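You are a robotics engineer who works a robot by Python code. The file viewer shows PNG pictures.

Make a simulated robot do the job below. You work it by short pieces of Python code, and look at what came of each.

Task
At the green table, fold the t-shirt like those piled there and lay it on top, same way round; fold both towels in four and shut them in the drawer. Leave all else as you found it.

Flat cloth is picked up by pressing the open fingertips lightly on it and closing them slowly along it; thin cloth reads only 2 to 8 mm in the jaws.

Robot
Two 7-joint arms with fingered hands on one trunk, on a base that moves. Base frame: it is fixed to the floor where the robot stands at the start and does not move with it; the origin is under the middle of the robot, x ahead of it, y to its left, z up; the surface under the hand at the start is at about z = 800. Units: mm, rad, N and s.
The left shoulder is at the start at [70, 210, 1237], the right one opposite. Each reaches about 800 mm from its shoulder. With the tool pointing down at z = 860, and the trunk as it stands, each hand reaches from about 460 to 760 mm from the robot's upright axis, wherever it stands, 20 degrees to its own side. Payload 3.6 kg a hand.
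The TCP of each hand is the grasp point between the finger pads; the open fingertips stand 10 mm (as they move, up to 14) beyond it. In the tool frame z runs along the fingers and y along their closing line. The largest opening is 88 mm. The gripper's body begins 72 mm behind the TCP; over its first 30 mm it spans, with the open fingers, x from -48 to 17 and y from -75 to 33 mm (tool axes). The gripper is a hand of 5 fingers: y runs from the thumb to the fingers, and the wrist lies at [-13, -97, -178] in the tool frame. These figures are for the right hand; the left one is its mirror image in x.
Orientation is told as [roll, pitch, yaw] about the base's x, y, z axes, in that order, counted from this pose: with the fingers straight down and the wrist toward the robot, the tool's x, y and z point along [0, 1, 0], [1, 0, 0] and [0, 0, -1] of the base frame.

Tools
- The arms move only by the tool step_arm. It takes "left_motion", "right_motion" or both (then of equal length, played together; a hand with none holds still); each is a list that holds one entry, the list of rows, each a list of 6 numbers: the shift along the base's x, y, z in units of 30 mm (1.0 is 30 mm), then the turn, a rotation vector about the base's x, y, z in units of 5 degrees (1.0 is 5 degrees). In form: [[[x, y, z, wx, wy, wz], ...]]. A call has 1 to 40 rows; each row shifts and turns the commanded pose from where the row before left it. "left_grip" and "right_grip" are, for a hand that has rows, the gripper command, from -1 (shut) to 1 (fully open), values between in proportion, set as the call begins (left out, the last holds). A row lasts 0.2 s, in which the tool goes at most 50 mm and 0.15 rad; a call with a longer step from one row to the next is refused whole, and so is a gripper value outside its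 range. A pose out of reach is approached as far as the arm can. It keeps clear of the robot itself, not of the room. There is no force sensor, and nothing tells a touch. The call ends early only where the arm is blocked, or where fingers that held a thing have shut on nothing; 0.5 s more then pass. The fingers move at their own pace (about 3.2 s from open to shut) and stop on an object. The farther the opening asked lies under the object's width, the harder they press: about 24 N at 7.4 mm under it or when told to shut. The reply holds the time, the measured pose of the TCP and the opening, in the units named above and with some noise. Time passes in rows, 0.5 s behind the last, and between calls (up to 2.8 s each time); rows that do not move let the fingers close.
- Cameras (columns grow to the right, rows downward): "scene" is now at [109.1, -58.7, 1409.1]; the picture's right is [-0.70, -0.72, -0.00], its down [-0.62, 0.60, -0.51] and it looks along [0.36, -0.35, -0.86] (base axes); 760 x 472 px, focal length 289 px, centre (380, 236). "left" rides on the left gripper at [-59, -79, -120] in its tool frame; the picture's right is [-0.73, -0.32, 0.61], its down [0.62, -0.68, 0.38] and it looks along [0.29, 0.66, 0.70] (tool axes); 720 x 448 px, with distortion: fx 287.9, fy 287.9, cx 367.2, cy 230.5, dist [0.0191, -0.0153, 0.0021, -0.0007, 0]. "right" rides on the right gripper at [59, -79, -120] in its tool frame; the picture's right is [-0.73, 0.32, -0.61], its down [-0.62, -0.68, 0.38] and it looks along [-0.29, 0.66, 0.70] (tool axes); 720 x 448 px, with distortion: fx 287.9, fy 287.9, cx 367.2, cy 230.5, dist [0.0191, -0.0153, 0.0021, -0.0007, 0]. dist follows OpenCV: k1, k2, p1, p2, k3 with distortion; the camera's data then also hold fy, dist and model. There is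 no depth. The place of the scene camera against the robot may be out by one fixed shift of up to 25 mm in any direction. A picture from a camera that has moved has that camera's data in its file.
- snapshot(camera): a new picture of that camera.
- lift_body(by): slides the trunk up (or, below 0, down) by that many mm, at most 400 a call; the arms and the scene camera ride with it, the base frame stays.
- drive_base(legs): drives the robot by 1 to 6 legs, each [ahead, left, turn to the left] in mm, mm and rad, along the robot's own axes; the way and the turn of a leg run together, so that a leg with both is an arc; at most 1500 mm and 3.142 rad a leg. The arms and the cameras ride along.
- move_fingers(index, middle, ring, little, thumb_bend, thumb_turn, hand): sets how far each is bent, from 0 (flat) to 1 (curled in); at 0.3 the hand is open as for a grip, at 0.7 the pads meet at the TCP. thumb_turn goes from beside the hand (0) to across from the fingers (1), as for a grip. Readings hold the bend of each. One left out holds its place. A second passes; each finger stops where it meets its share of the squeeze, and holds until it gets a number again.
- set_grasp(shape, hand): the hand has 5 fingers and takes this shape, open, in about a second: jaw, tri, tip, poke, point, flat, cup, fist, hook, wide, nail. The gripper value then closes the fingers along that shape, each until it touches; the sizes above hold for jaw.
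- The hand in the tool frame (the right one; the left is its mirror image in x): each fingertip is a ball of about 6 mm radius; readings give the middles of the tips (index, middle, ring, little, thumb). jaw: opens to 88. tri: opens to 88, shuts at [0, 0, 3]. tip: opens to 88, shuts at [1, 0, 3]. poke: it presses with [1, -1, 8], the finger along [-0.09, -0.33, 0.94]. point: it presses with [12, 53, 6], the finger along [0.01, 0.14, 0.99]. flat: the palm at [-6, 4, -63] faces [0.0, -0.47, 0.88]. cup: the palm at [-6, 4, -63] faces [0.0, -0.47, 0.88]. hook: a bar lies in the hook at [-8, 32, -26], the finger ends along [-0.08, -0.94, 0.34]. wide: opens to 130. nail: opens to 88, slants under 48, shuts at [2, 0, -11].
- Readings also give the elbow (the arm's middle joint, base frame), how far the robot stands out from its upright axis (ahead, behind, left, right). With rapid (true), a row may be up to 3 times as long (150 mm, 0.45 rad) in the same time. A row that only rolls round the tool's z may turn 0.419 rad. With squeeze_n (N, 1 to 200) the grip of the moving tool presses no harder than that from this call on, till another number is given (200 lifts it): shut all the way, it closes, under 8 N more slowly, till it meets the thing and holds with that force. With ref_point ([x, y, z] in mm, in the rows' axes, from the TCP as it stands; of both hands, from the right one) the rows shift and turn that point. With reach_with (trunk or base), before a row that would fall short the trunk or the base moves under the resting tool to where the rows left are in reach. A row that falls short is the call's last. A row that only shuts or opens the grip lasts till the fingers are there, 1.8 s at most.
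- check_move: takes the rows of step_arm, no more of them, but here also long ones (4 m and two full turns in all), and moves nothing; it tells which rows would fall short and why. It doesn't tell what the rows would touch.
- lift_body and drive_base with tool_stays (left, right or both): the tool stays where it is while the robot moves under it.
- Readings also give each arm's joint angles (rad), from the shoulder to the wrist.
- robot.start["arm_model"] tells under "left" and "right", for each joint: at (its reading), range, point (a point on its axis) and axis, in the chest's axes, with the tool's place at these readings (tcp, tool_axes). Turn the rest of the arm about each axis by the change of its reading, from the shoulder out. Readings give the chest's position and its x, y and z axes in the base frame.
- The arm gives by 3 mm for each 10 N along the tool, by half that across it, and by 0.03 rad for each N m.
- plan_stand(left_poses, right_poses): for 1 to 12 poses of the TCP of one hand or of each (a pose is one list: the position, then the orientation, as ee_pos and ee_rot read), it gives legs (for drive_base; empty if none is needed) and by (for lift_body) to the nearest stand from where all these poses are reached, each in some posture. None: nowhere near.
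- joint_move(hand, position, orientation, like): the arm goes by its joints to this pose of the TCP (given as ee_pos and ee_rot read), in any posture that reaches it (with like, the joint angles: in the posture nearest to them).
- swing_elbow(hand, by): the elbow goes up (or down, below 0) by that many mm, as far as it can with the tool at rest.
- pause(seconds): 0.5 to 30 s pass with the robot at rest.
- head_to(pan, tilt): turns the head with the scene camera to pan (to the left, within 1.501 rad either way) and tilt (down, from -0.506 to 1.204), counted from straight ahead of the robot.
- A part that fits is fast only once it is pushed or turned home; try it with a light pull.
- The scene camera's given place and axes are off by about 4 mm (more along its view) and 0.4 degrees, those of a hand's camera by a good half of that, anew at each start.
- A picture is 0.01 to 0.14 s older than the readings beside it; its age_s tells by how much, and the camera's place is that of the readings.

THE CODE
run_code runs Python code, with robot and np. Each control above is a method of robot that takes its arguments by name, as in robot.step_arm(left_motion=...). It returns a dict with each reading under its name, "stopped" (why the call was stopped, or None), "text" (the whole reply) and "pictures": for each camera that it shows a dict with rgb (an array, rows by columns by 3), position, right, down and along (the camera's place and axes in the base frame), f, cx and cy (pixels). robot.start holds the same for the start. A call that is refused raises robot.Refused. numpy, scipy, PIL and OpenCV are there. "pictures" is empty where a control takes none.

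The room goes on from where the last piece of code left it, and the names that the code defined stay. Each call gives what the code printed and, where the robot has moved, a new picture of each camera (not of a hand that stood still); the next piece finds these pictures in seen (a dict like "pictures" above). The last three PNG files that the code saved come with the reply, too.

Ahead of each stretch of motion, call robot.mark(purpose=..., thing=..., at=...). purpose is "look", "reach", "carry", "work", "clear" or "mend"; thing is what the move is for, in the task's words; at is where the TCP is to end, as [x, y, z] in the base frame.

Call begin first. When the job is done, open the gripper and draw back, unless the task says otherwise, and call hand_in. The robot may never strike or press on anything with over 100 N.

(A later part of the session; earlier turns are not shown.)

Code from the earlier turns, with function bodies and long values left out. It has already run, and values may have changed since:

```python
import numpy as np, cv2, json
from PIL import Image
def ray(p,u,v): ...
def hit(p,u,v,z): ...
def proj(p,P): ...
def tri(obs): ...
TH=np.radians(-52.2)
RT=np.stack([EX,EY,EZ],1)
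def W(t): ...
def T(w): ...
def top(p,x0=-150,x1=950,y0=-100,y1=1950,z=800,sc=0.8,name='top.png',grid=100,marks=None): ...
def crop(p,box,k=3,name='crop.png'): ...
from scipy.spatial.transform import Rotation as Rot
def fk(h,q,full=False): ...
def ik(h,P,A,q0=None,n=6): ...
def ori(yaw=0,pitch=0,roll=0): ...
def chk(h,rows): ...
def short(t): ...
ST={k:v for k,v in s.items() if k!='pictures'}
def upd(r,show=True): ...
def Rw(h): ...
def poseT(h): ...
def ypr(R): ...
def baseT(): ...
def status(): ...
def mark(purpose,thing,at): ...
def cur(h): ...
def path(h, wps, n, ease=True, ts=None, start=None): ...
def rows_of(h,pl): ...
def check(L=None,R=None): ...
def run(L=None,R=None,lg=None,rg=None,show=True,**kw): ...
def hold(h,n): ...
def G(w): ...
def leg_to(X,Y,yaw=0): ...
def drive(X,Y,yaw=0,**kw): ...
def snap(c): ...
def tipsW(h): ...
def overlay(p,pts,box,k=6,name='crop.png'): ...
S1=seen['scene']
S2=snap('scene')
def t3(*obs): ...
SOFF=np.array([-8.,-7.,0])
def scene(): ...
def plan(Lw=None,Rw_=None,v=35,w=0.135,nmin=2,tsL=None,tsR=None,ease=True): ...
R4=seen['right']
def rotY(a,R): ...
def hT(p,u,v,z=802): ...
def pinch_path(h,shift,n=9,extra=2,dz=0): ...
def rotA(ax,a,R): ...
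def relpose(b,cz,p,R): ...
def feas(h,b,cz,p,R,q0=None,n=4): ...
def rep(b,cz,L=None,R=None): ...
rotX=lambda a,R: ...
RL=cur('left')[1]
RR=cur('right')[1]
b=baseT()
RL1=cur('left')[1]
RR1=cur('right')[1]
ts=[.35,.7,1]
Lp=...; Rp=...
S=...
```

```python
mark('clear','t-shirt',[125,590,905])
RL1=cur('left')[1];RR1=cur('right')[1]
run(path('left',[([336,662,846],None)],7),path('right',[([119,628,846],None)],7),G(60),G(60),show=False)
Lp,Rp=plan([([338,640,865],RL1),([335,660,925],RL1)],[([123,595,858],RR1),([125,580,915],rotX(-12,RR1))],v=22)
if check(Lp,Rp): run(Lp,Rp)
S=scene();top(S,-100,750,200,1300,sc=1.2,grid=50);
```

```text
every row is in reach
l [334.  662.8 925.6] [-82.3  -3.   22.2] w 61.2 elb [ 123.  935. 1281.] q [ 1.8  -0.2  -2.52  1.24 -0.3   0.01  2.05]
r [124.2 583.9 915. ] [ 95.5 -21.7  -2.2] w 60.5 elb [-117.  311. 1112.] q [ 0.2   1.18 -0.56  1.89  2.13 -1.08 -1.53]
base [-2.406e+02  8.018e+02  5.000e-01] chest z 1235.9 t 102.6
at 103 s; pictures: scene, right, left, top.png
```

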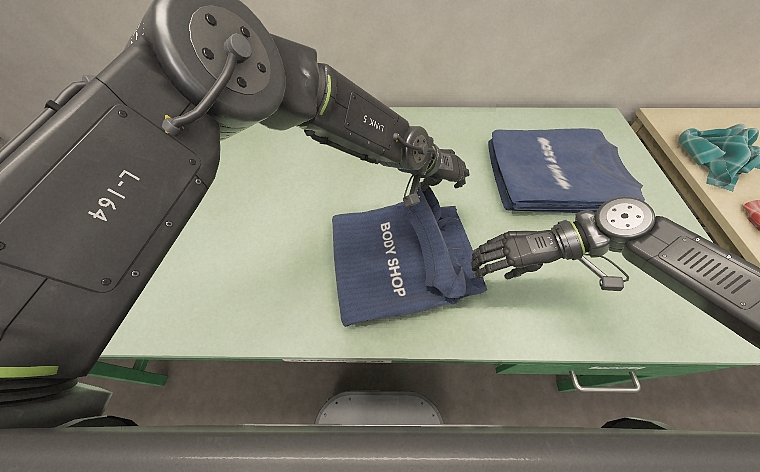

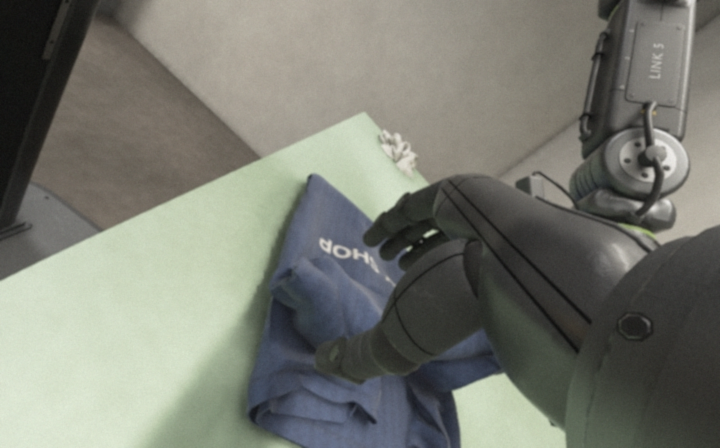

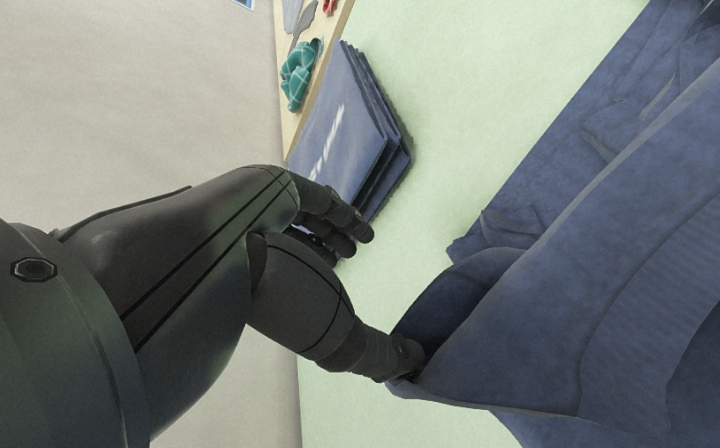

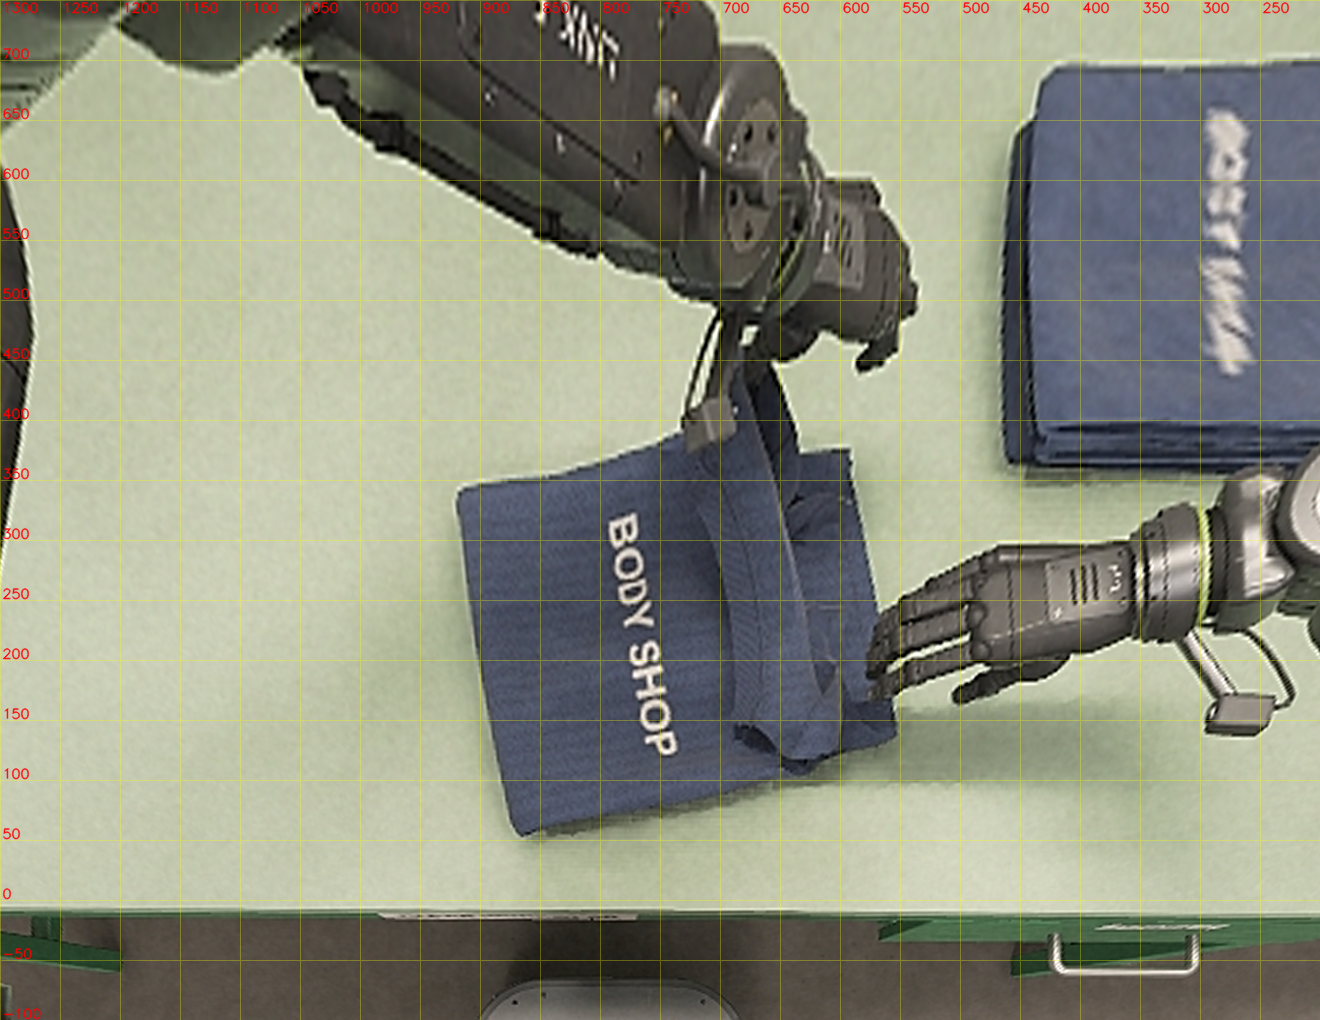

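```python
l=snap('left');crop(l,(300,250,560,448),5,'a.png');S=scene();crop(S,(380,140,520,320),6,'b.png')
print(T(tipsW('left')).round(),ST['left_bend'])
```

```text
[[335. 626. 923.]
 [348. 628. 928.]
 [360. 630. 936.]
 [368. 632. 952.]
 [330. 699. 921.]] [0.43, 0.43, 0.43, 0.43, 0.41, 0.99]
at 103 s; pictures: a.png, b.png
```

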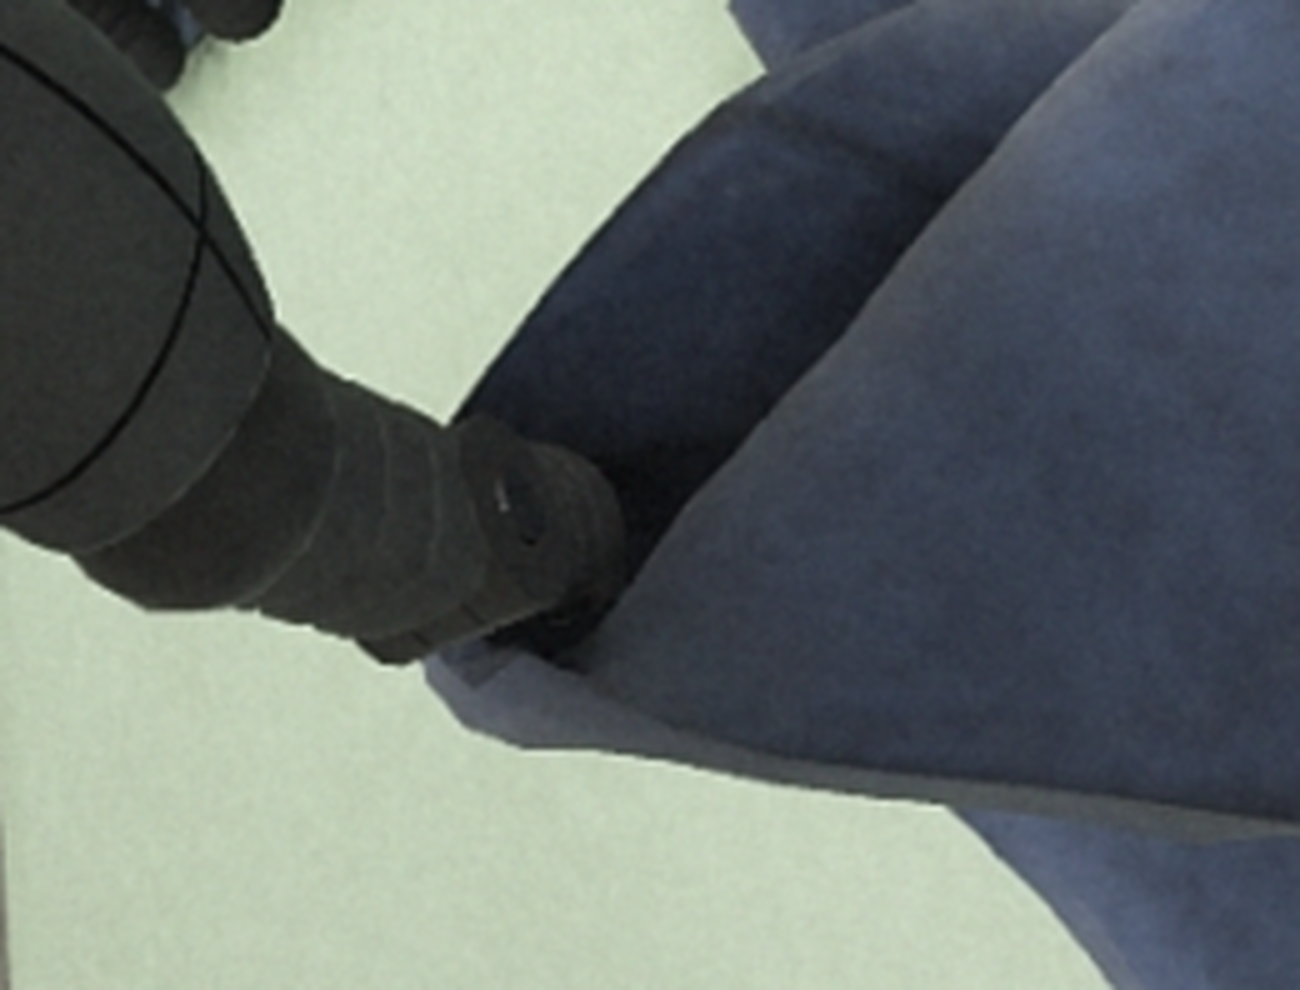

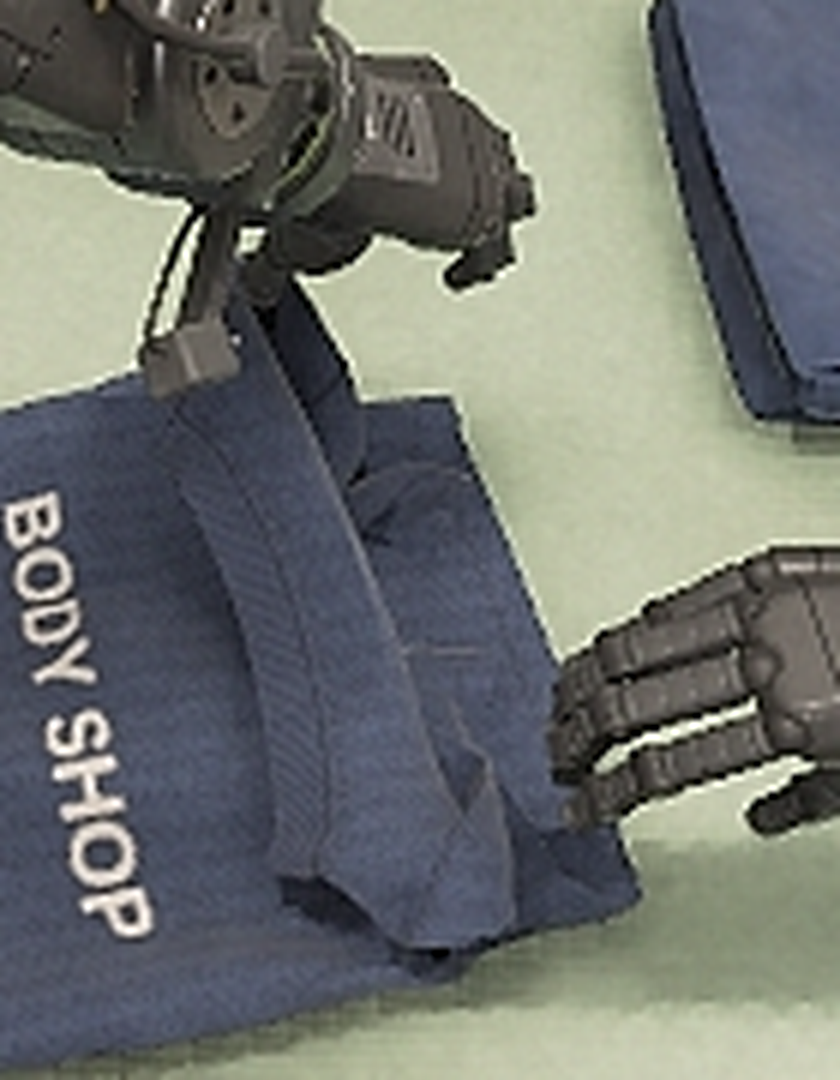

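```python
Lp,_=plan([([332,645,872],rotY(-12,RL)),([305,655,858],rotY(0,RL)),([275,672,875],rotY(6,RL)),([262,690,925],rotY(6,RL))],None,v=16)
print(len(Lp))
if check(Lp):
    mark('mend','t-shirt',[262,690,925])
    run(Lp)
    S=scene();top(S,-100,750,200,1300,sc=1.2,grid=50);
```

```text
16
every row is in reach
l [261.  693.  925.1] [-81.9   0.9  -6. ] w 61.2 elb [ 135. 1009. 1240.] q [ 1.64  0.07 -2.14  1.27 -0.77  0.54  2.45]
r [124.1 583.9 915.5] [ 95.5 -21.8  -2.2] w 60.5 elb [-117.  311. 1111.] q [ 0.2   1.18 -0.56  1.89  2.14 -1.09 -1.53]
base [-2.406e+02  8.018e+02  5.000e-01] chest z 1235.5 t 106.7
at 107 s; pictures: scene, left, top.png
```

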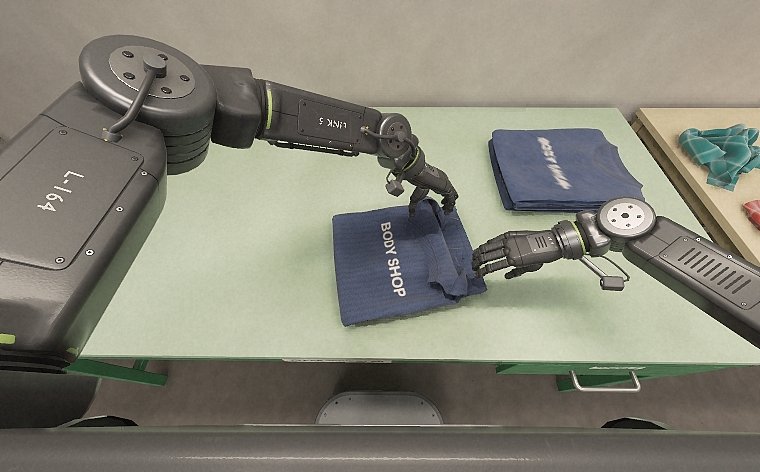

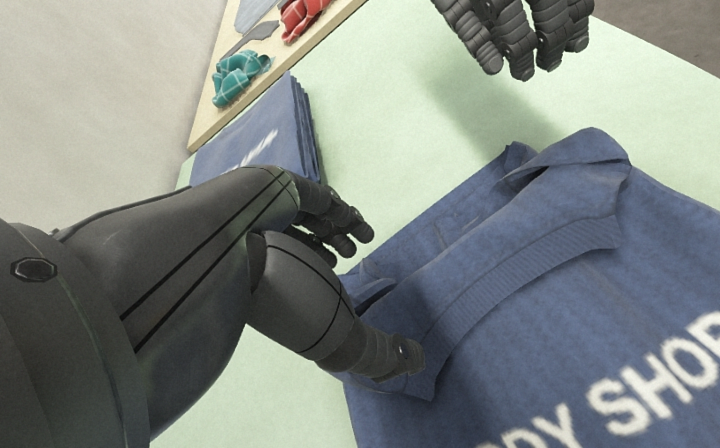

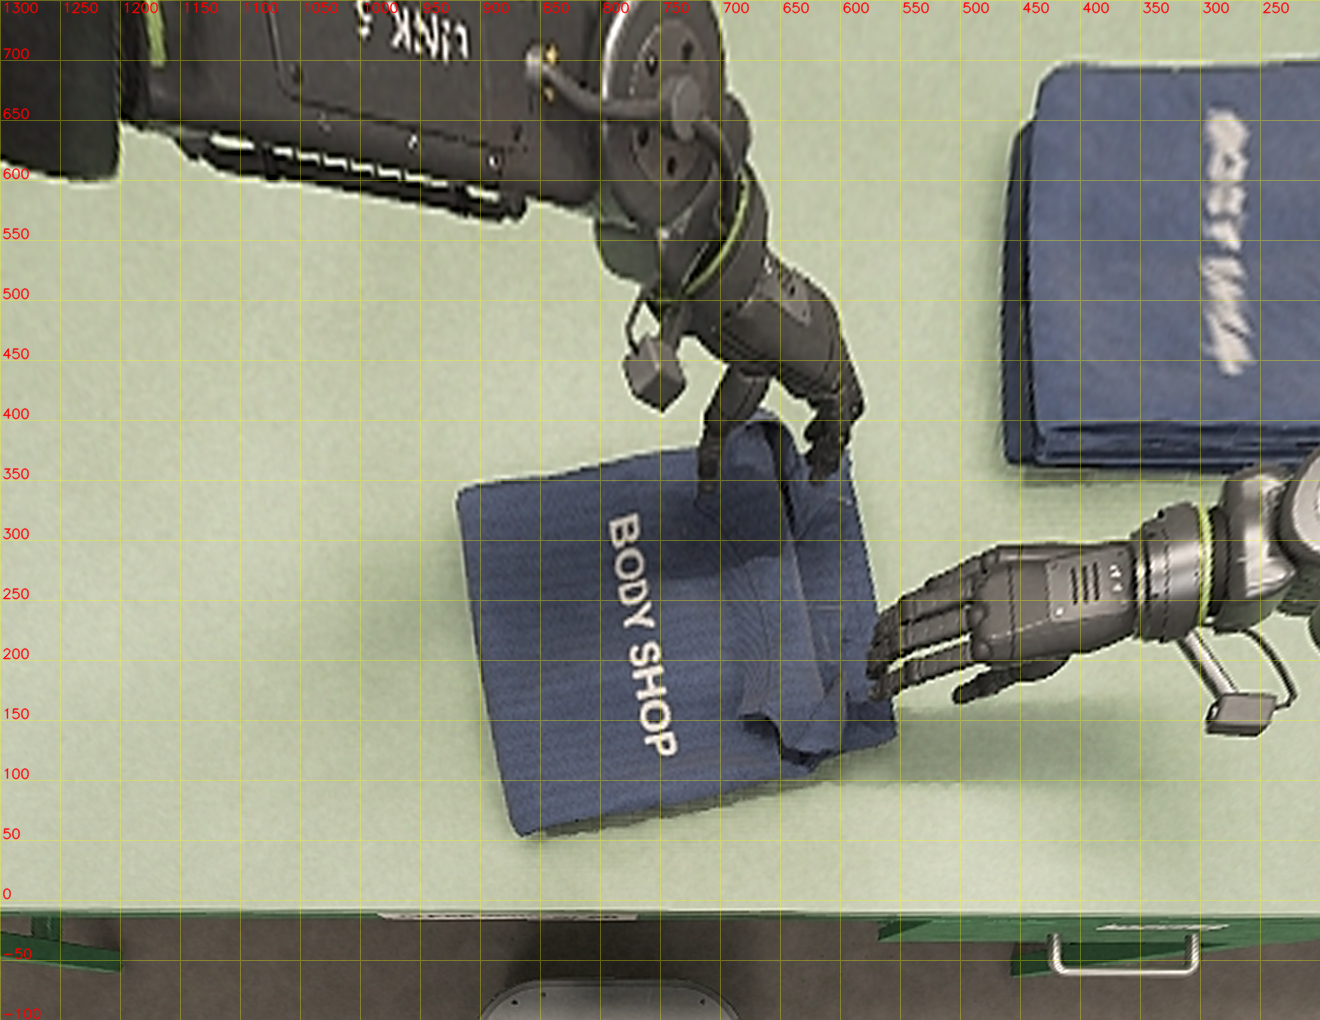

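```python
def corr(p,a):
    p=dict(p);p['position']=np.array(p['position'])+Rot.from_euler('z',a).apply(SOFF);return p
S2c=corr(S2,TH);S1c=corr(S1,0)
S=scene()
ims=[top(p,300,750,50,550,z=852,sc=1.1,grid=50,name=None) for p in(S1c,S2c,S)]
Image.fromarray(np.hstack(ims)).save('a.png')
# column: lower front corners on the base plate, from the right camera earlier (base then at -384.5,881.7)
bb=np.array([-384.5,881.7,0])
for z in(150,180,210,240): print(z,[(T(hit(R4,u,v,z))-bb).round() for u,v in[(33,168),(128,118),(241,178),(190,120),(105,285)]],(T(hit(S2c,380,392,z))-bb).round())
```

```text
150 [array([-121.,  -70.,  150.]), array([-124.,  170.,  150.]), array([174., 244., 150.]), array([-42., 296., 150.]), array([ 148., -188.,  150.])] [220.  -9. 150.]
180 [array([-105.,  -80.,  180.]), array([-108.,  151.,  180.]), array([179., 222., 180.]), array([-29., 272., 180.]), array([ 154., -194.,  180.])] [218.  -9. 180.]
210 [array([-90., -90., 210.]), array([-92., 132., 210.]), array([184., 200., 210.]), array([-17., 248., 210.]), array([ 160., -199.,  210.])] [216.  -9. 210.]
240 [array([ -74., -100.,  240.]), array([-76., 114., 240.]), array([188., 179., 240.]), array([ -4., 225., 240.]), array([ 165., -204.,  240.])] [213.  -9. 240.]
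at 107 s; pictures: a.png
```

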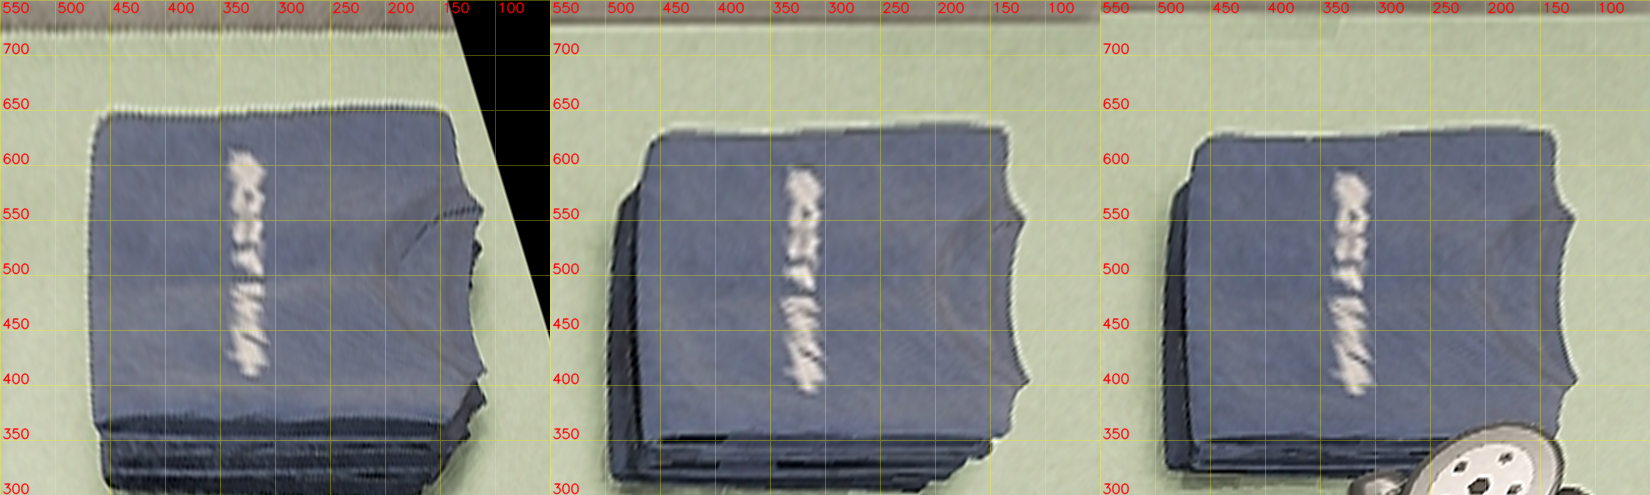

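```python
b=(-30,345,0)
for zz,yy,tl in((1240,115,35),(1050,310,28),(875,460,20)):
    rep(b,1237,([603,yy,zz],rotY(-tl,ori(-90))),([393,yy,zz],rotY(-tl,ori(90))))
Lp,Rp=plan([([290,830,910],ori(-81)),([305,892,860],ori(-81)),([305,892,838],ori(-81))],
           [([105,740,915],rotX(8,ori(98))),([93,852,868],ori(99)),([93,857,838],ori(99))],v=32,tsL=[.45,.82,1],tsR=[.45,.82,1])
print(len(Lp))
if check(Lp,Rp):
    mark('reach','t-shirt',[93,857,838])
    run(Lp,Rp,G(54),G(54))
```

```text
l [ 603  115 1240] err 8 d 596 elbz 1322 [ 1.89 -0.39 -1.57  0.44  1.86 -0.91 -0.94]
r [ 393  115 1240] err 0 d 327 elbz 1229 [ 1.21  1.32 -0.58  2.18  1.9  -1.28 -0.86]
l [ 603  310 1050] err 0 d 515 elbz 1163 [ 1.29  0.28 -1.18  1.28  1.3  -0.99 -0.85]
r [ 393  310 1050] err 0 d 293 elbz 1123 [ 1.01  0.76 -1.06  2.32  1.04 -1.18 -0.31]
l [603 460 875] err 0 d 549 elbz 1089 [ 0.98  0.45 -1.07  1.03  1.55 -0.94 -1.41]
r [393 460 875] err 0 d 425 elbz 1038 [ 0.83  0.27 -1.37  1.76  0.68 -0.96 -0.26]
16
every row is in reach
l [304.2 895.3 837.8] [-80.8  -0.3  -0.3] w 55.0 elb [ 100. 1137. 1176.] q [ 1.4   0.51 -2.06  1.24 -0.78  0.58  1.92]
r [ 92.2 860.9 838.5] [98.8  0.3  0. ] w 54.2 elb [  11.  495. 1005.] q [ 0.63  0.4  -1.23  1.87  1.02 -1.12 -0.51]
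base [-2.406e+02  8.018e+02  5.000e-01] chest z 1235.9 t 111.3
at 111 s; pictures: scene, right, left
```

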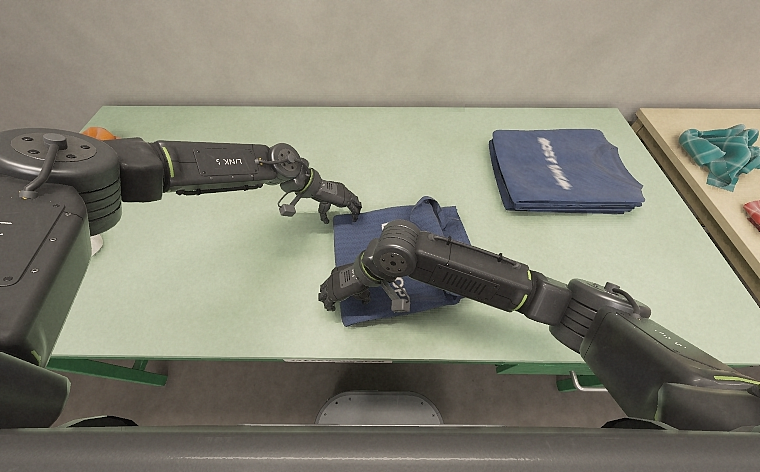

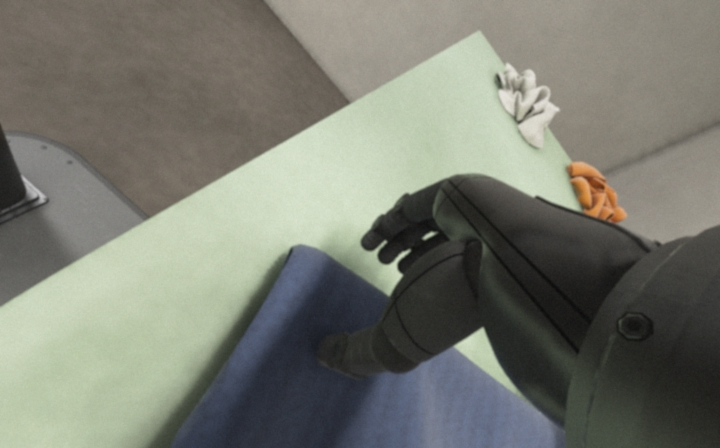

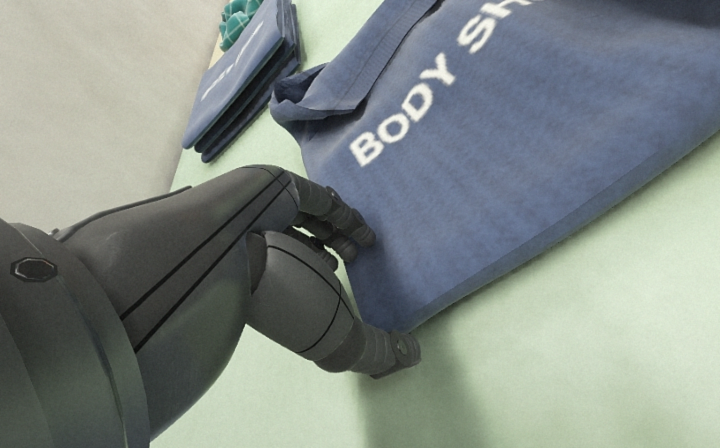

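```python
for z in(806,812):
    print([hT(seen['left'],u,v,z).round() for u,v in[(420,326),(560,240),(719,131),(360,320)]],[hT(seen['right'],u,v,z).round() for u,v in[(292,247),(300,243),(388,295),(470,358)]])
print(T(tipsW('left')).round(),T(tipsW('right')).round())
```

```text
[array([301., 914., 806.]), array([219., 904., 806.]), array([147., 892., 806.]), array([341., 894., 806.])] [array([ 55., 869., 806.]), array([ 57., 875., 806.]), array([128., 896., 806.]), array([220., 912., 806.])]
[array([299., 916., 812.]), array([220., 906., 812.]), array([151., 895., 812.]), array([337., 897., 812.])] [array([ 55., 865., 812.]), array([ 56., 871., 812.]), array([125., 891., 812.]), array([213., 907., 812.])]
[[304. 862. 835.]
 [318. 864. 835.]
 [332. 866. 837.]
 [346. 866. 848.]
 [299. 929. 835.]] [[ 83. 893. 835.]
 [ 96. 895. 835.]
 [110. 899. 839.]
 [123. 901. 848.]
 [ 98. 828. 836.]]
at 111 s; pictures: none, as the robot has not moved
```

```python
mark('reach','t-shirt',[93,864,811])
run(path('left',[([305,890,810.5],None)],3),path('right',[([93,860,810.5],None)],3))
print(T(tipsW('left')).round(),T(tipsW('right')).round())
run(pinch_path('left',6),pinch_path('right',-6),-1,-1)
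print(T(tipsW('left')).round(),T(tipsW('right')).round())
crop(snap('right'),(220,160,500,420),3.5,'a.png');crop(snap('left'),(240,160,540,420),3.5,'b.png')
```

```text
l [304.1 892.3 815.8] [-80.8  -0.9  -0.1] w 54.2 elb [  99. 1128. 1156.] q [ 1.33  0.48 -2.02  1.16 -0.76  0.58  1.86]
r [ 91.4 864.3 814.8] [98.8  0.8 -0.2] w 54.6 elb [  7. 501. 999.] q [ 0.61  0.38 -1.25  1.8   1.   -1.08 -0.55]
base [-2.406e+02  8.018e+02  5.000e-01] chest z 1236.3 t 112.5
[[304. 860. 813.]
 [319. 862. 814.]
 [332. 863. 816.]
 [346. 863. 826.]
 [299. 926. 812.]] [[ 82. 896. 811.]
 [ 95. 899. 811.]
 [109. 902. 816.]
 [122. 905. 824.]
 [ 98. 829. 813.]]
l [304.8 887.  816. ] [-80.8  -0.6   0.1] w 5.9 elb [ 102. 1125. 1157.] q [ 1.34  0.46 -2.03  1.16 -0.76  0.58  1.88]
r [ 92.6 858.9 815.3] [98.9  0.4 -0.2] w 0.0 elb [   5.  496. 1000.] q [ 0.6   0.4  -1.25  1.81  1.02 -1.07 -0.56]
base [-2.406e+02  8.018e+02  5.000e-01] chest z 1236.0 t 117.4
[[301. 874. 813.]
 [315. 877. 813.]
 [329. 885. 815.]
 [341. 886. 828.]
 [303. 892. 814.]] [[ 89. 856. 813.]
 [102. 859. 812.]
 [115. 863. 814.]
 [128. 864. 825.]
 [ 95. 842. 813.]]
at 118 s; pictures: scene, right, left, a.png, b.png
```

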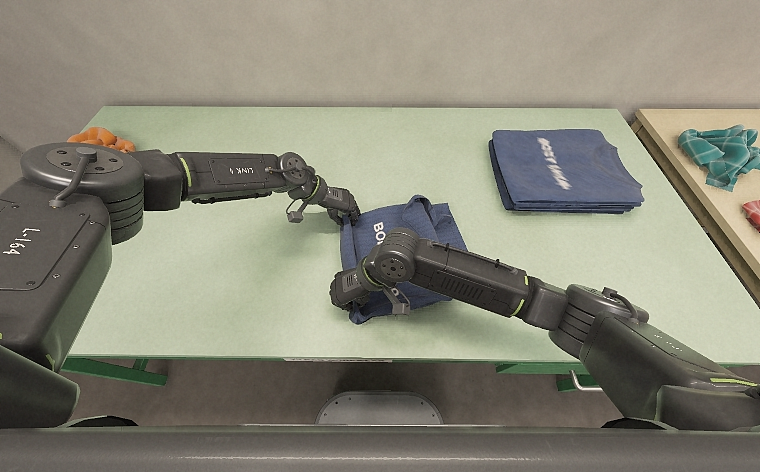

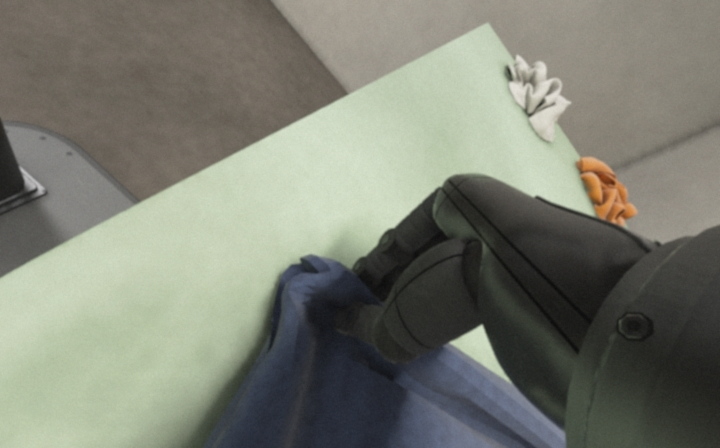

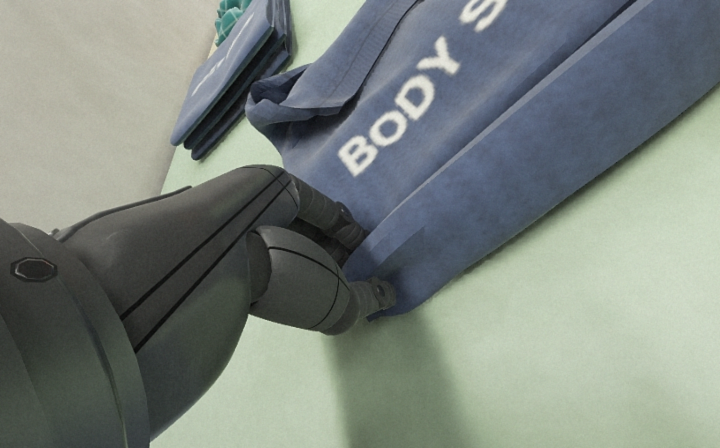

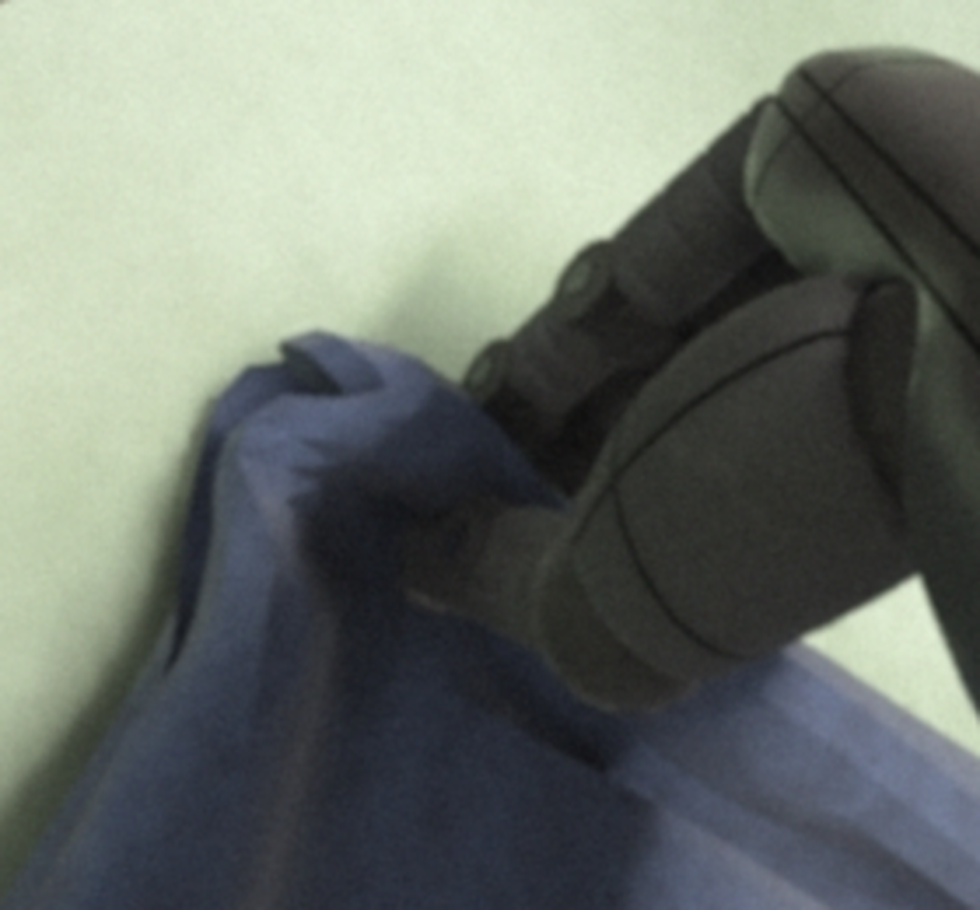

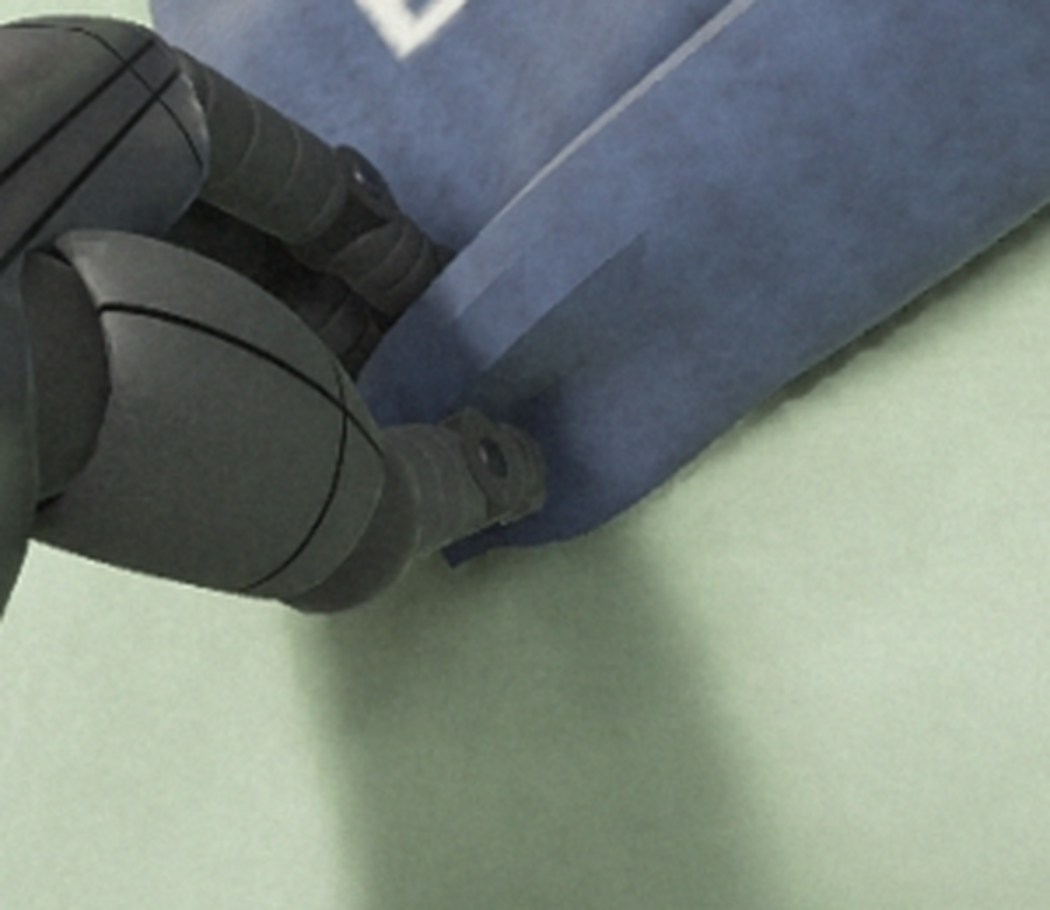

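```python
bP=(-30,330,-12)
for zz,yy,tl in((1220,115,32),(1040,310,26),(872,455,18)):
    rep(bP,1237,([603,yy,zz],rotY(-tl,ori(-90))),([393,yy,zz],rotY(-tl,ori(90))))
def via(b1,b2,p,R):
    # pose in table frame at base b1 that becomes (p,R) once the base is at b2
    r1=Rot.from_euler('z',b1[2],degrees=True).as_matrix();r2=Rot.from_euler('z',b2[2],degrees=True).as_matrix()
    return r1@r2.T@(np.array(p,float)-[b2[0],b2[1],0])+[b1[0],b1[1],0],r1@r2.T@R
b=baseT()
eL=via(b,bP,[604,118,1220],rotY(-30,ori(-90)));eR=via(b,bP,[391,118,1220],rotY(-24,ori(90)))
print(eL[0],eR[0])
RL=cur('left')[1];RR=cur('right')[1]
pl,pr=cur('left')[0],cur('right')[0]
def mid(R1,R2,f): return Rot.from_rotvec(f*Rot.from_matrix(R2@R1.T).as_rotvec()).as_matrix()@R1
ts=[.2,.55,1]
Lp,Rp=plan([(pl+[4,-14,70],mid(RL,eL[1],.12)),(pl+[35,-95,225],mid(RL,eL[1],.5)),eL],[(pr+[4,-14,70],mid(RR,eR[1],.12)),(pr+[36,-100,225],mid(RR,eR[1],.5)),eR],v=28,tsL=ts,tsR=ts)
print(len(Lp))
if check(Lp,Rp):
    mark('carry','t-shirt',eR[0])
    run(Lp,Rp)
```

```text
l [ 603  115 1220] err 0 d 556 elbz 1275 [ 1.66  0.04 -1.18  0.98  1.28 -1.13 -0.63]
r [ 393  115 1220] err 0 d 357 elbz 1209 [ 1.32  0.91 -0.77  2.06  1.76 -1.35 -0.83]
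l [ 603  310 1040] err 0 d 470 elbz 1148 [ 1.17  0.64 -1.07  1.54  1.28 -1.03 -0.74]
r [ 393  310 1040] err 0 d 349 elbz 1118 [ 1.11  0.45 -1.2   2.1   1.07 -1.16 -0.4 ]
l [603 455 872] err 0 d 516 elbz 1094 [ 0.84  0.8  -0.98  1.27  1.6  -0.9  -1.32]
r [393 455 872] err 0 d 473 elbz 1044 [ 0.87  0.   -1.43  1.52  0.82 -0.93 -0.43]
[ 424.32368967  732.26134972 1220.        ] [ 216.38810618  686.09000451 1220.        ]
26
every row is in reach
l [ 423.   734.9 1220. ] [-77.7  -0.2  30.2] w 4.3 elb [  97. 1003. 1384.] q [ 2.12  0.06 -2.1   1.02 -0.87  0.68  2.39]
r [ 215.5  689.9 1220.2] [102.4   0.3 -24.2] w 0.0 elb [  33.  358. 1265.] q [ 1.66  0.94 -1.15  1.99  1.94 -1.24 -0.8 ]
base [-2.406e+02  8.018e+02  5.000e-01] chest z 1236.6 t 124.1
at 124 s; pictures: scene, right, left
```

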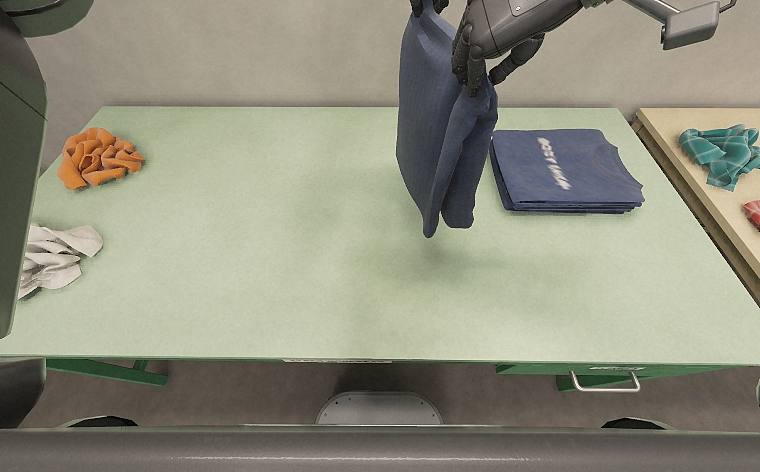

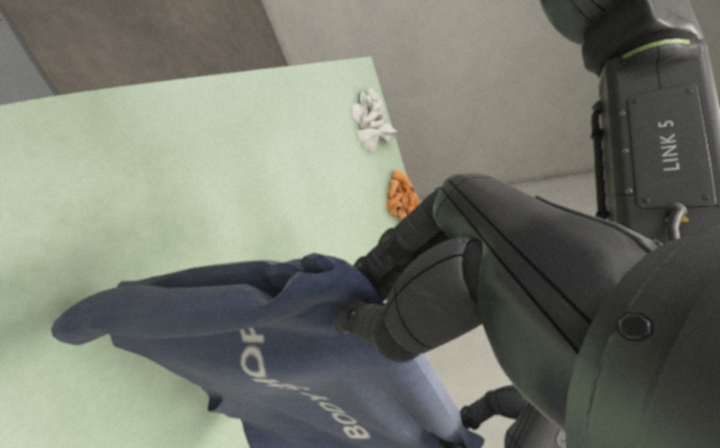

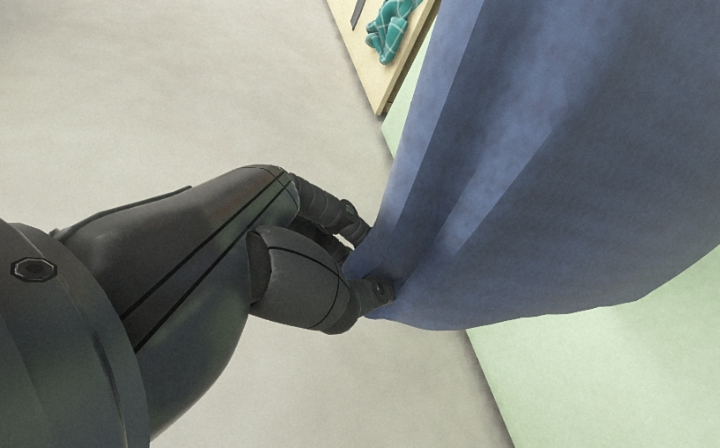

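```python
S=scene()
def hitX(p,u,v,X,axis=0):
    o=T(p['position']);d=RT.T@ray(p,u,v);return o+d*(X-o[axis])/d[axis]
print(hitX(S,428,238,195).round(),hitX(S,460,228,195).round(),tri([(S,460,226),(seen['right'],55,330)]),T(tri([(S,460,226),(seen['right'],55,330)])[0]))
crop(S,(360,0,540,260),4,'a.png')
```

```text
[195. 698. 925.] [195. 643. 961.] (array([ 828.97307525, -366.74140879,  929.73627065]), [np.float64(3.647513189824323), np.float64(3.6475131898242026)]) [218.22050371 629.27423289 929.73627065]
at 125 s; pictures: a.png
```

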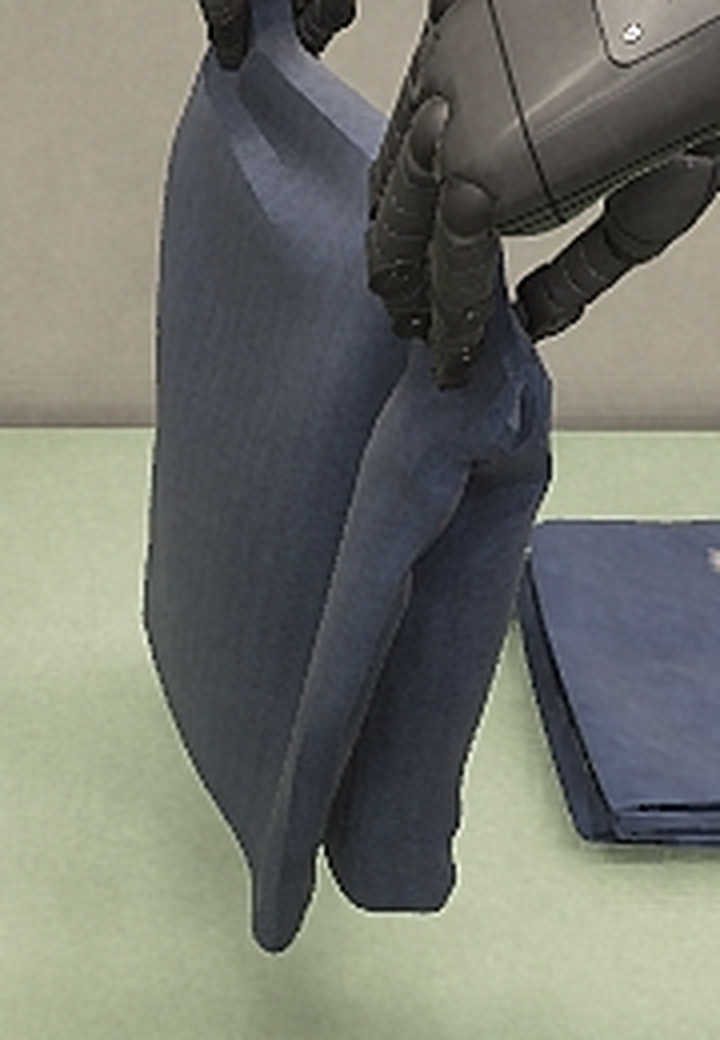

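```python
mark('carry','t-shirt',[391,118,1220])
drive(*bP)
```

```text
l [ 606.1  123.2 1220.3] [-90.   -0.2  30.2] w 3.9 elb [ 345.  455. 1384.] q [ 2.12  0.06 -2.1   1.02 -0.87  0.68  2.39]
r [ 393.3  123.2 1220.6] [ 90.1   0.3 -24.2] w 0.0 elb [ 145. -163. 1265.] q [ 1.66  0.94 -1.15  1.99  1.94 -1.24 -0.8 ]
base [-30.5 325.1 -11.9] chest z 1236.6 t 128.9
at 129 s; pictures: scene, right, left
```

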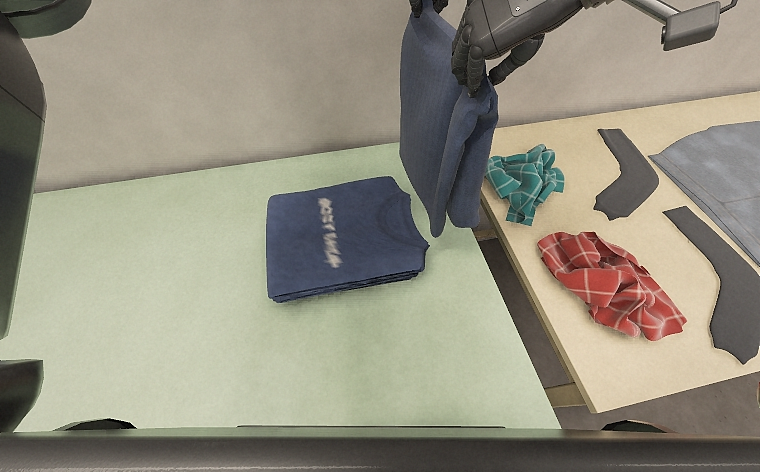

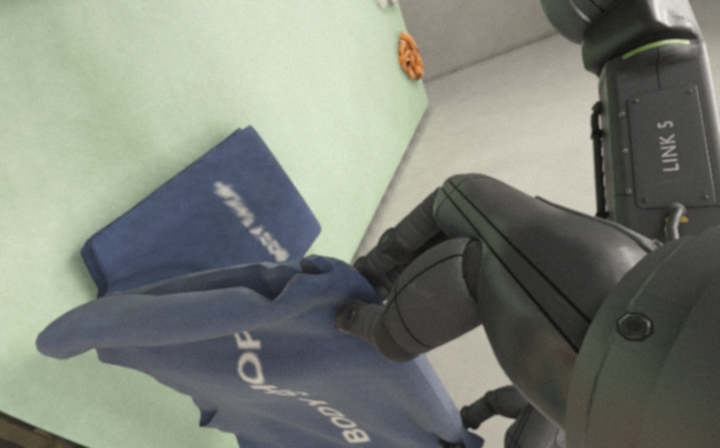

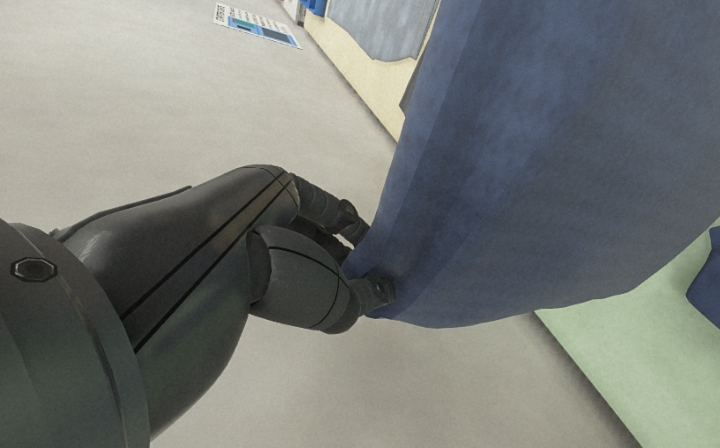

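```python
S=scene();print(hitX(S,437,238,372).round(),hitX(S,470,228,390).round(),hitX(S,401,155,620).round())
ts=[.12,.3,1]
Lp,Rp=plan([([604,138,1195],None),([604,175,1150],None),([604,310,1025],rotY(-24,ori(-90)))],[([391,138,1195],None),([391,175,1150],None),([391,310,1025],rotY(-16,ori(90)))],v=22,tsL=ts,tsR=ts)
print(len(Lp))
if check(Lp,Rp):
    mark('carry','t-shirt',[391,310,1025])
    run(Lp,Rp)
    S=scene();top(S,200,850,-50,700,z=855,sc=1.5,grid=50);
```

```text
[372. 117. 924.] [390.  36. 909.] [620. 128. 923.]
17
every row is in reach
l [ 603.4  309.3 1024.4] [-90.   -0.2  24. ] w 3.9 elb [ 366.  609. 1317.] q [ 1.93  0.57 -2.28  1.53 -0.99  0.35  2.22]
r [ 391.2  309.2 1024.1] [ 90.2   0.2 -16.2] w 0.0 elb [ 248.  -61. 1183.] q [ 1.36  0.46 -1.48  2.    1.32 -0.96 -0.34]
base [-30.5 325.1 -11.9] chest z 1240.1 t 135.2
at 135 s; pictures: scene, right, left, top.png
```

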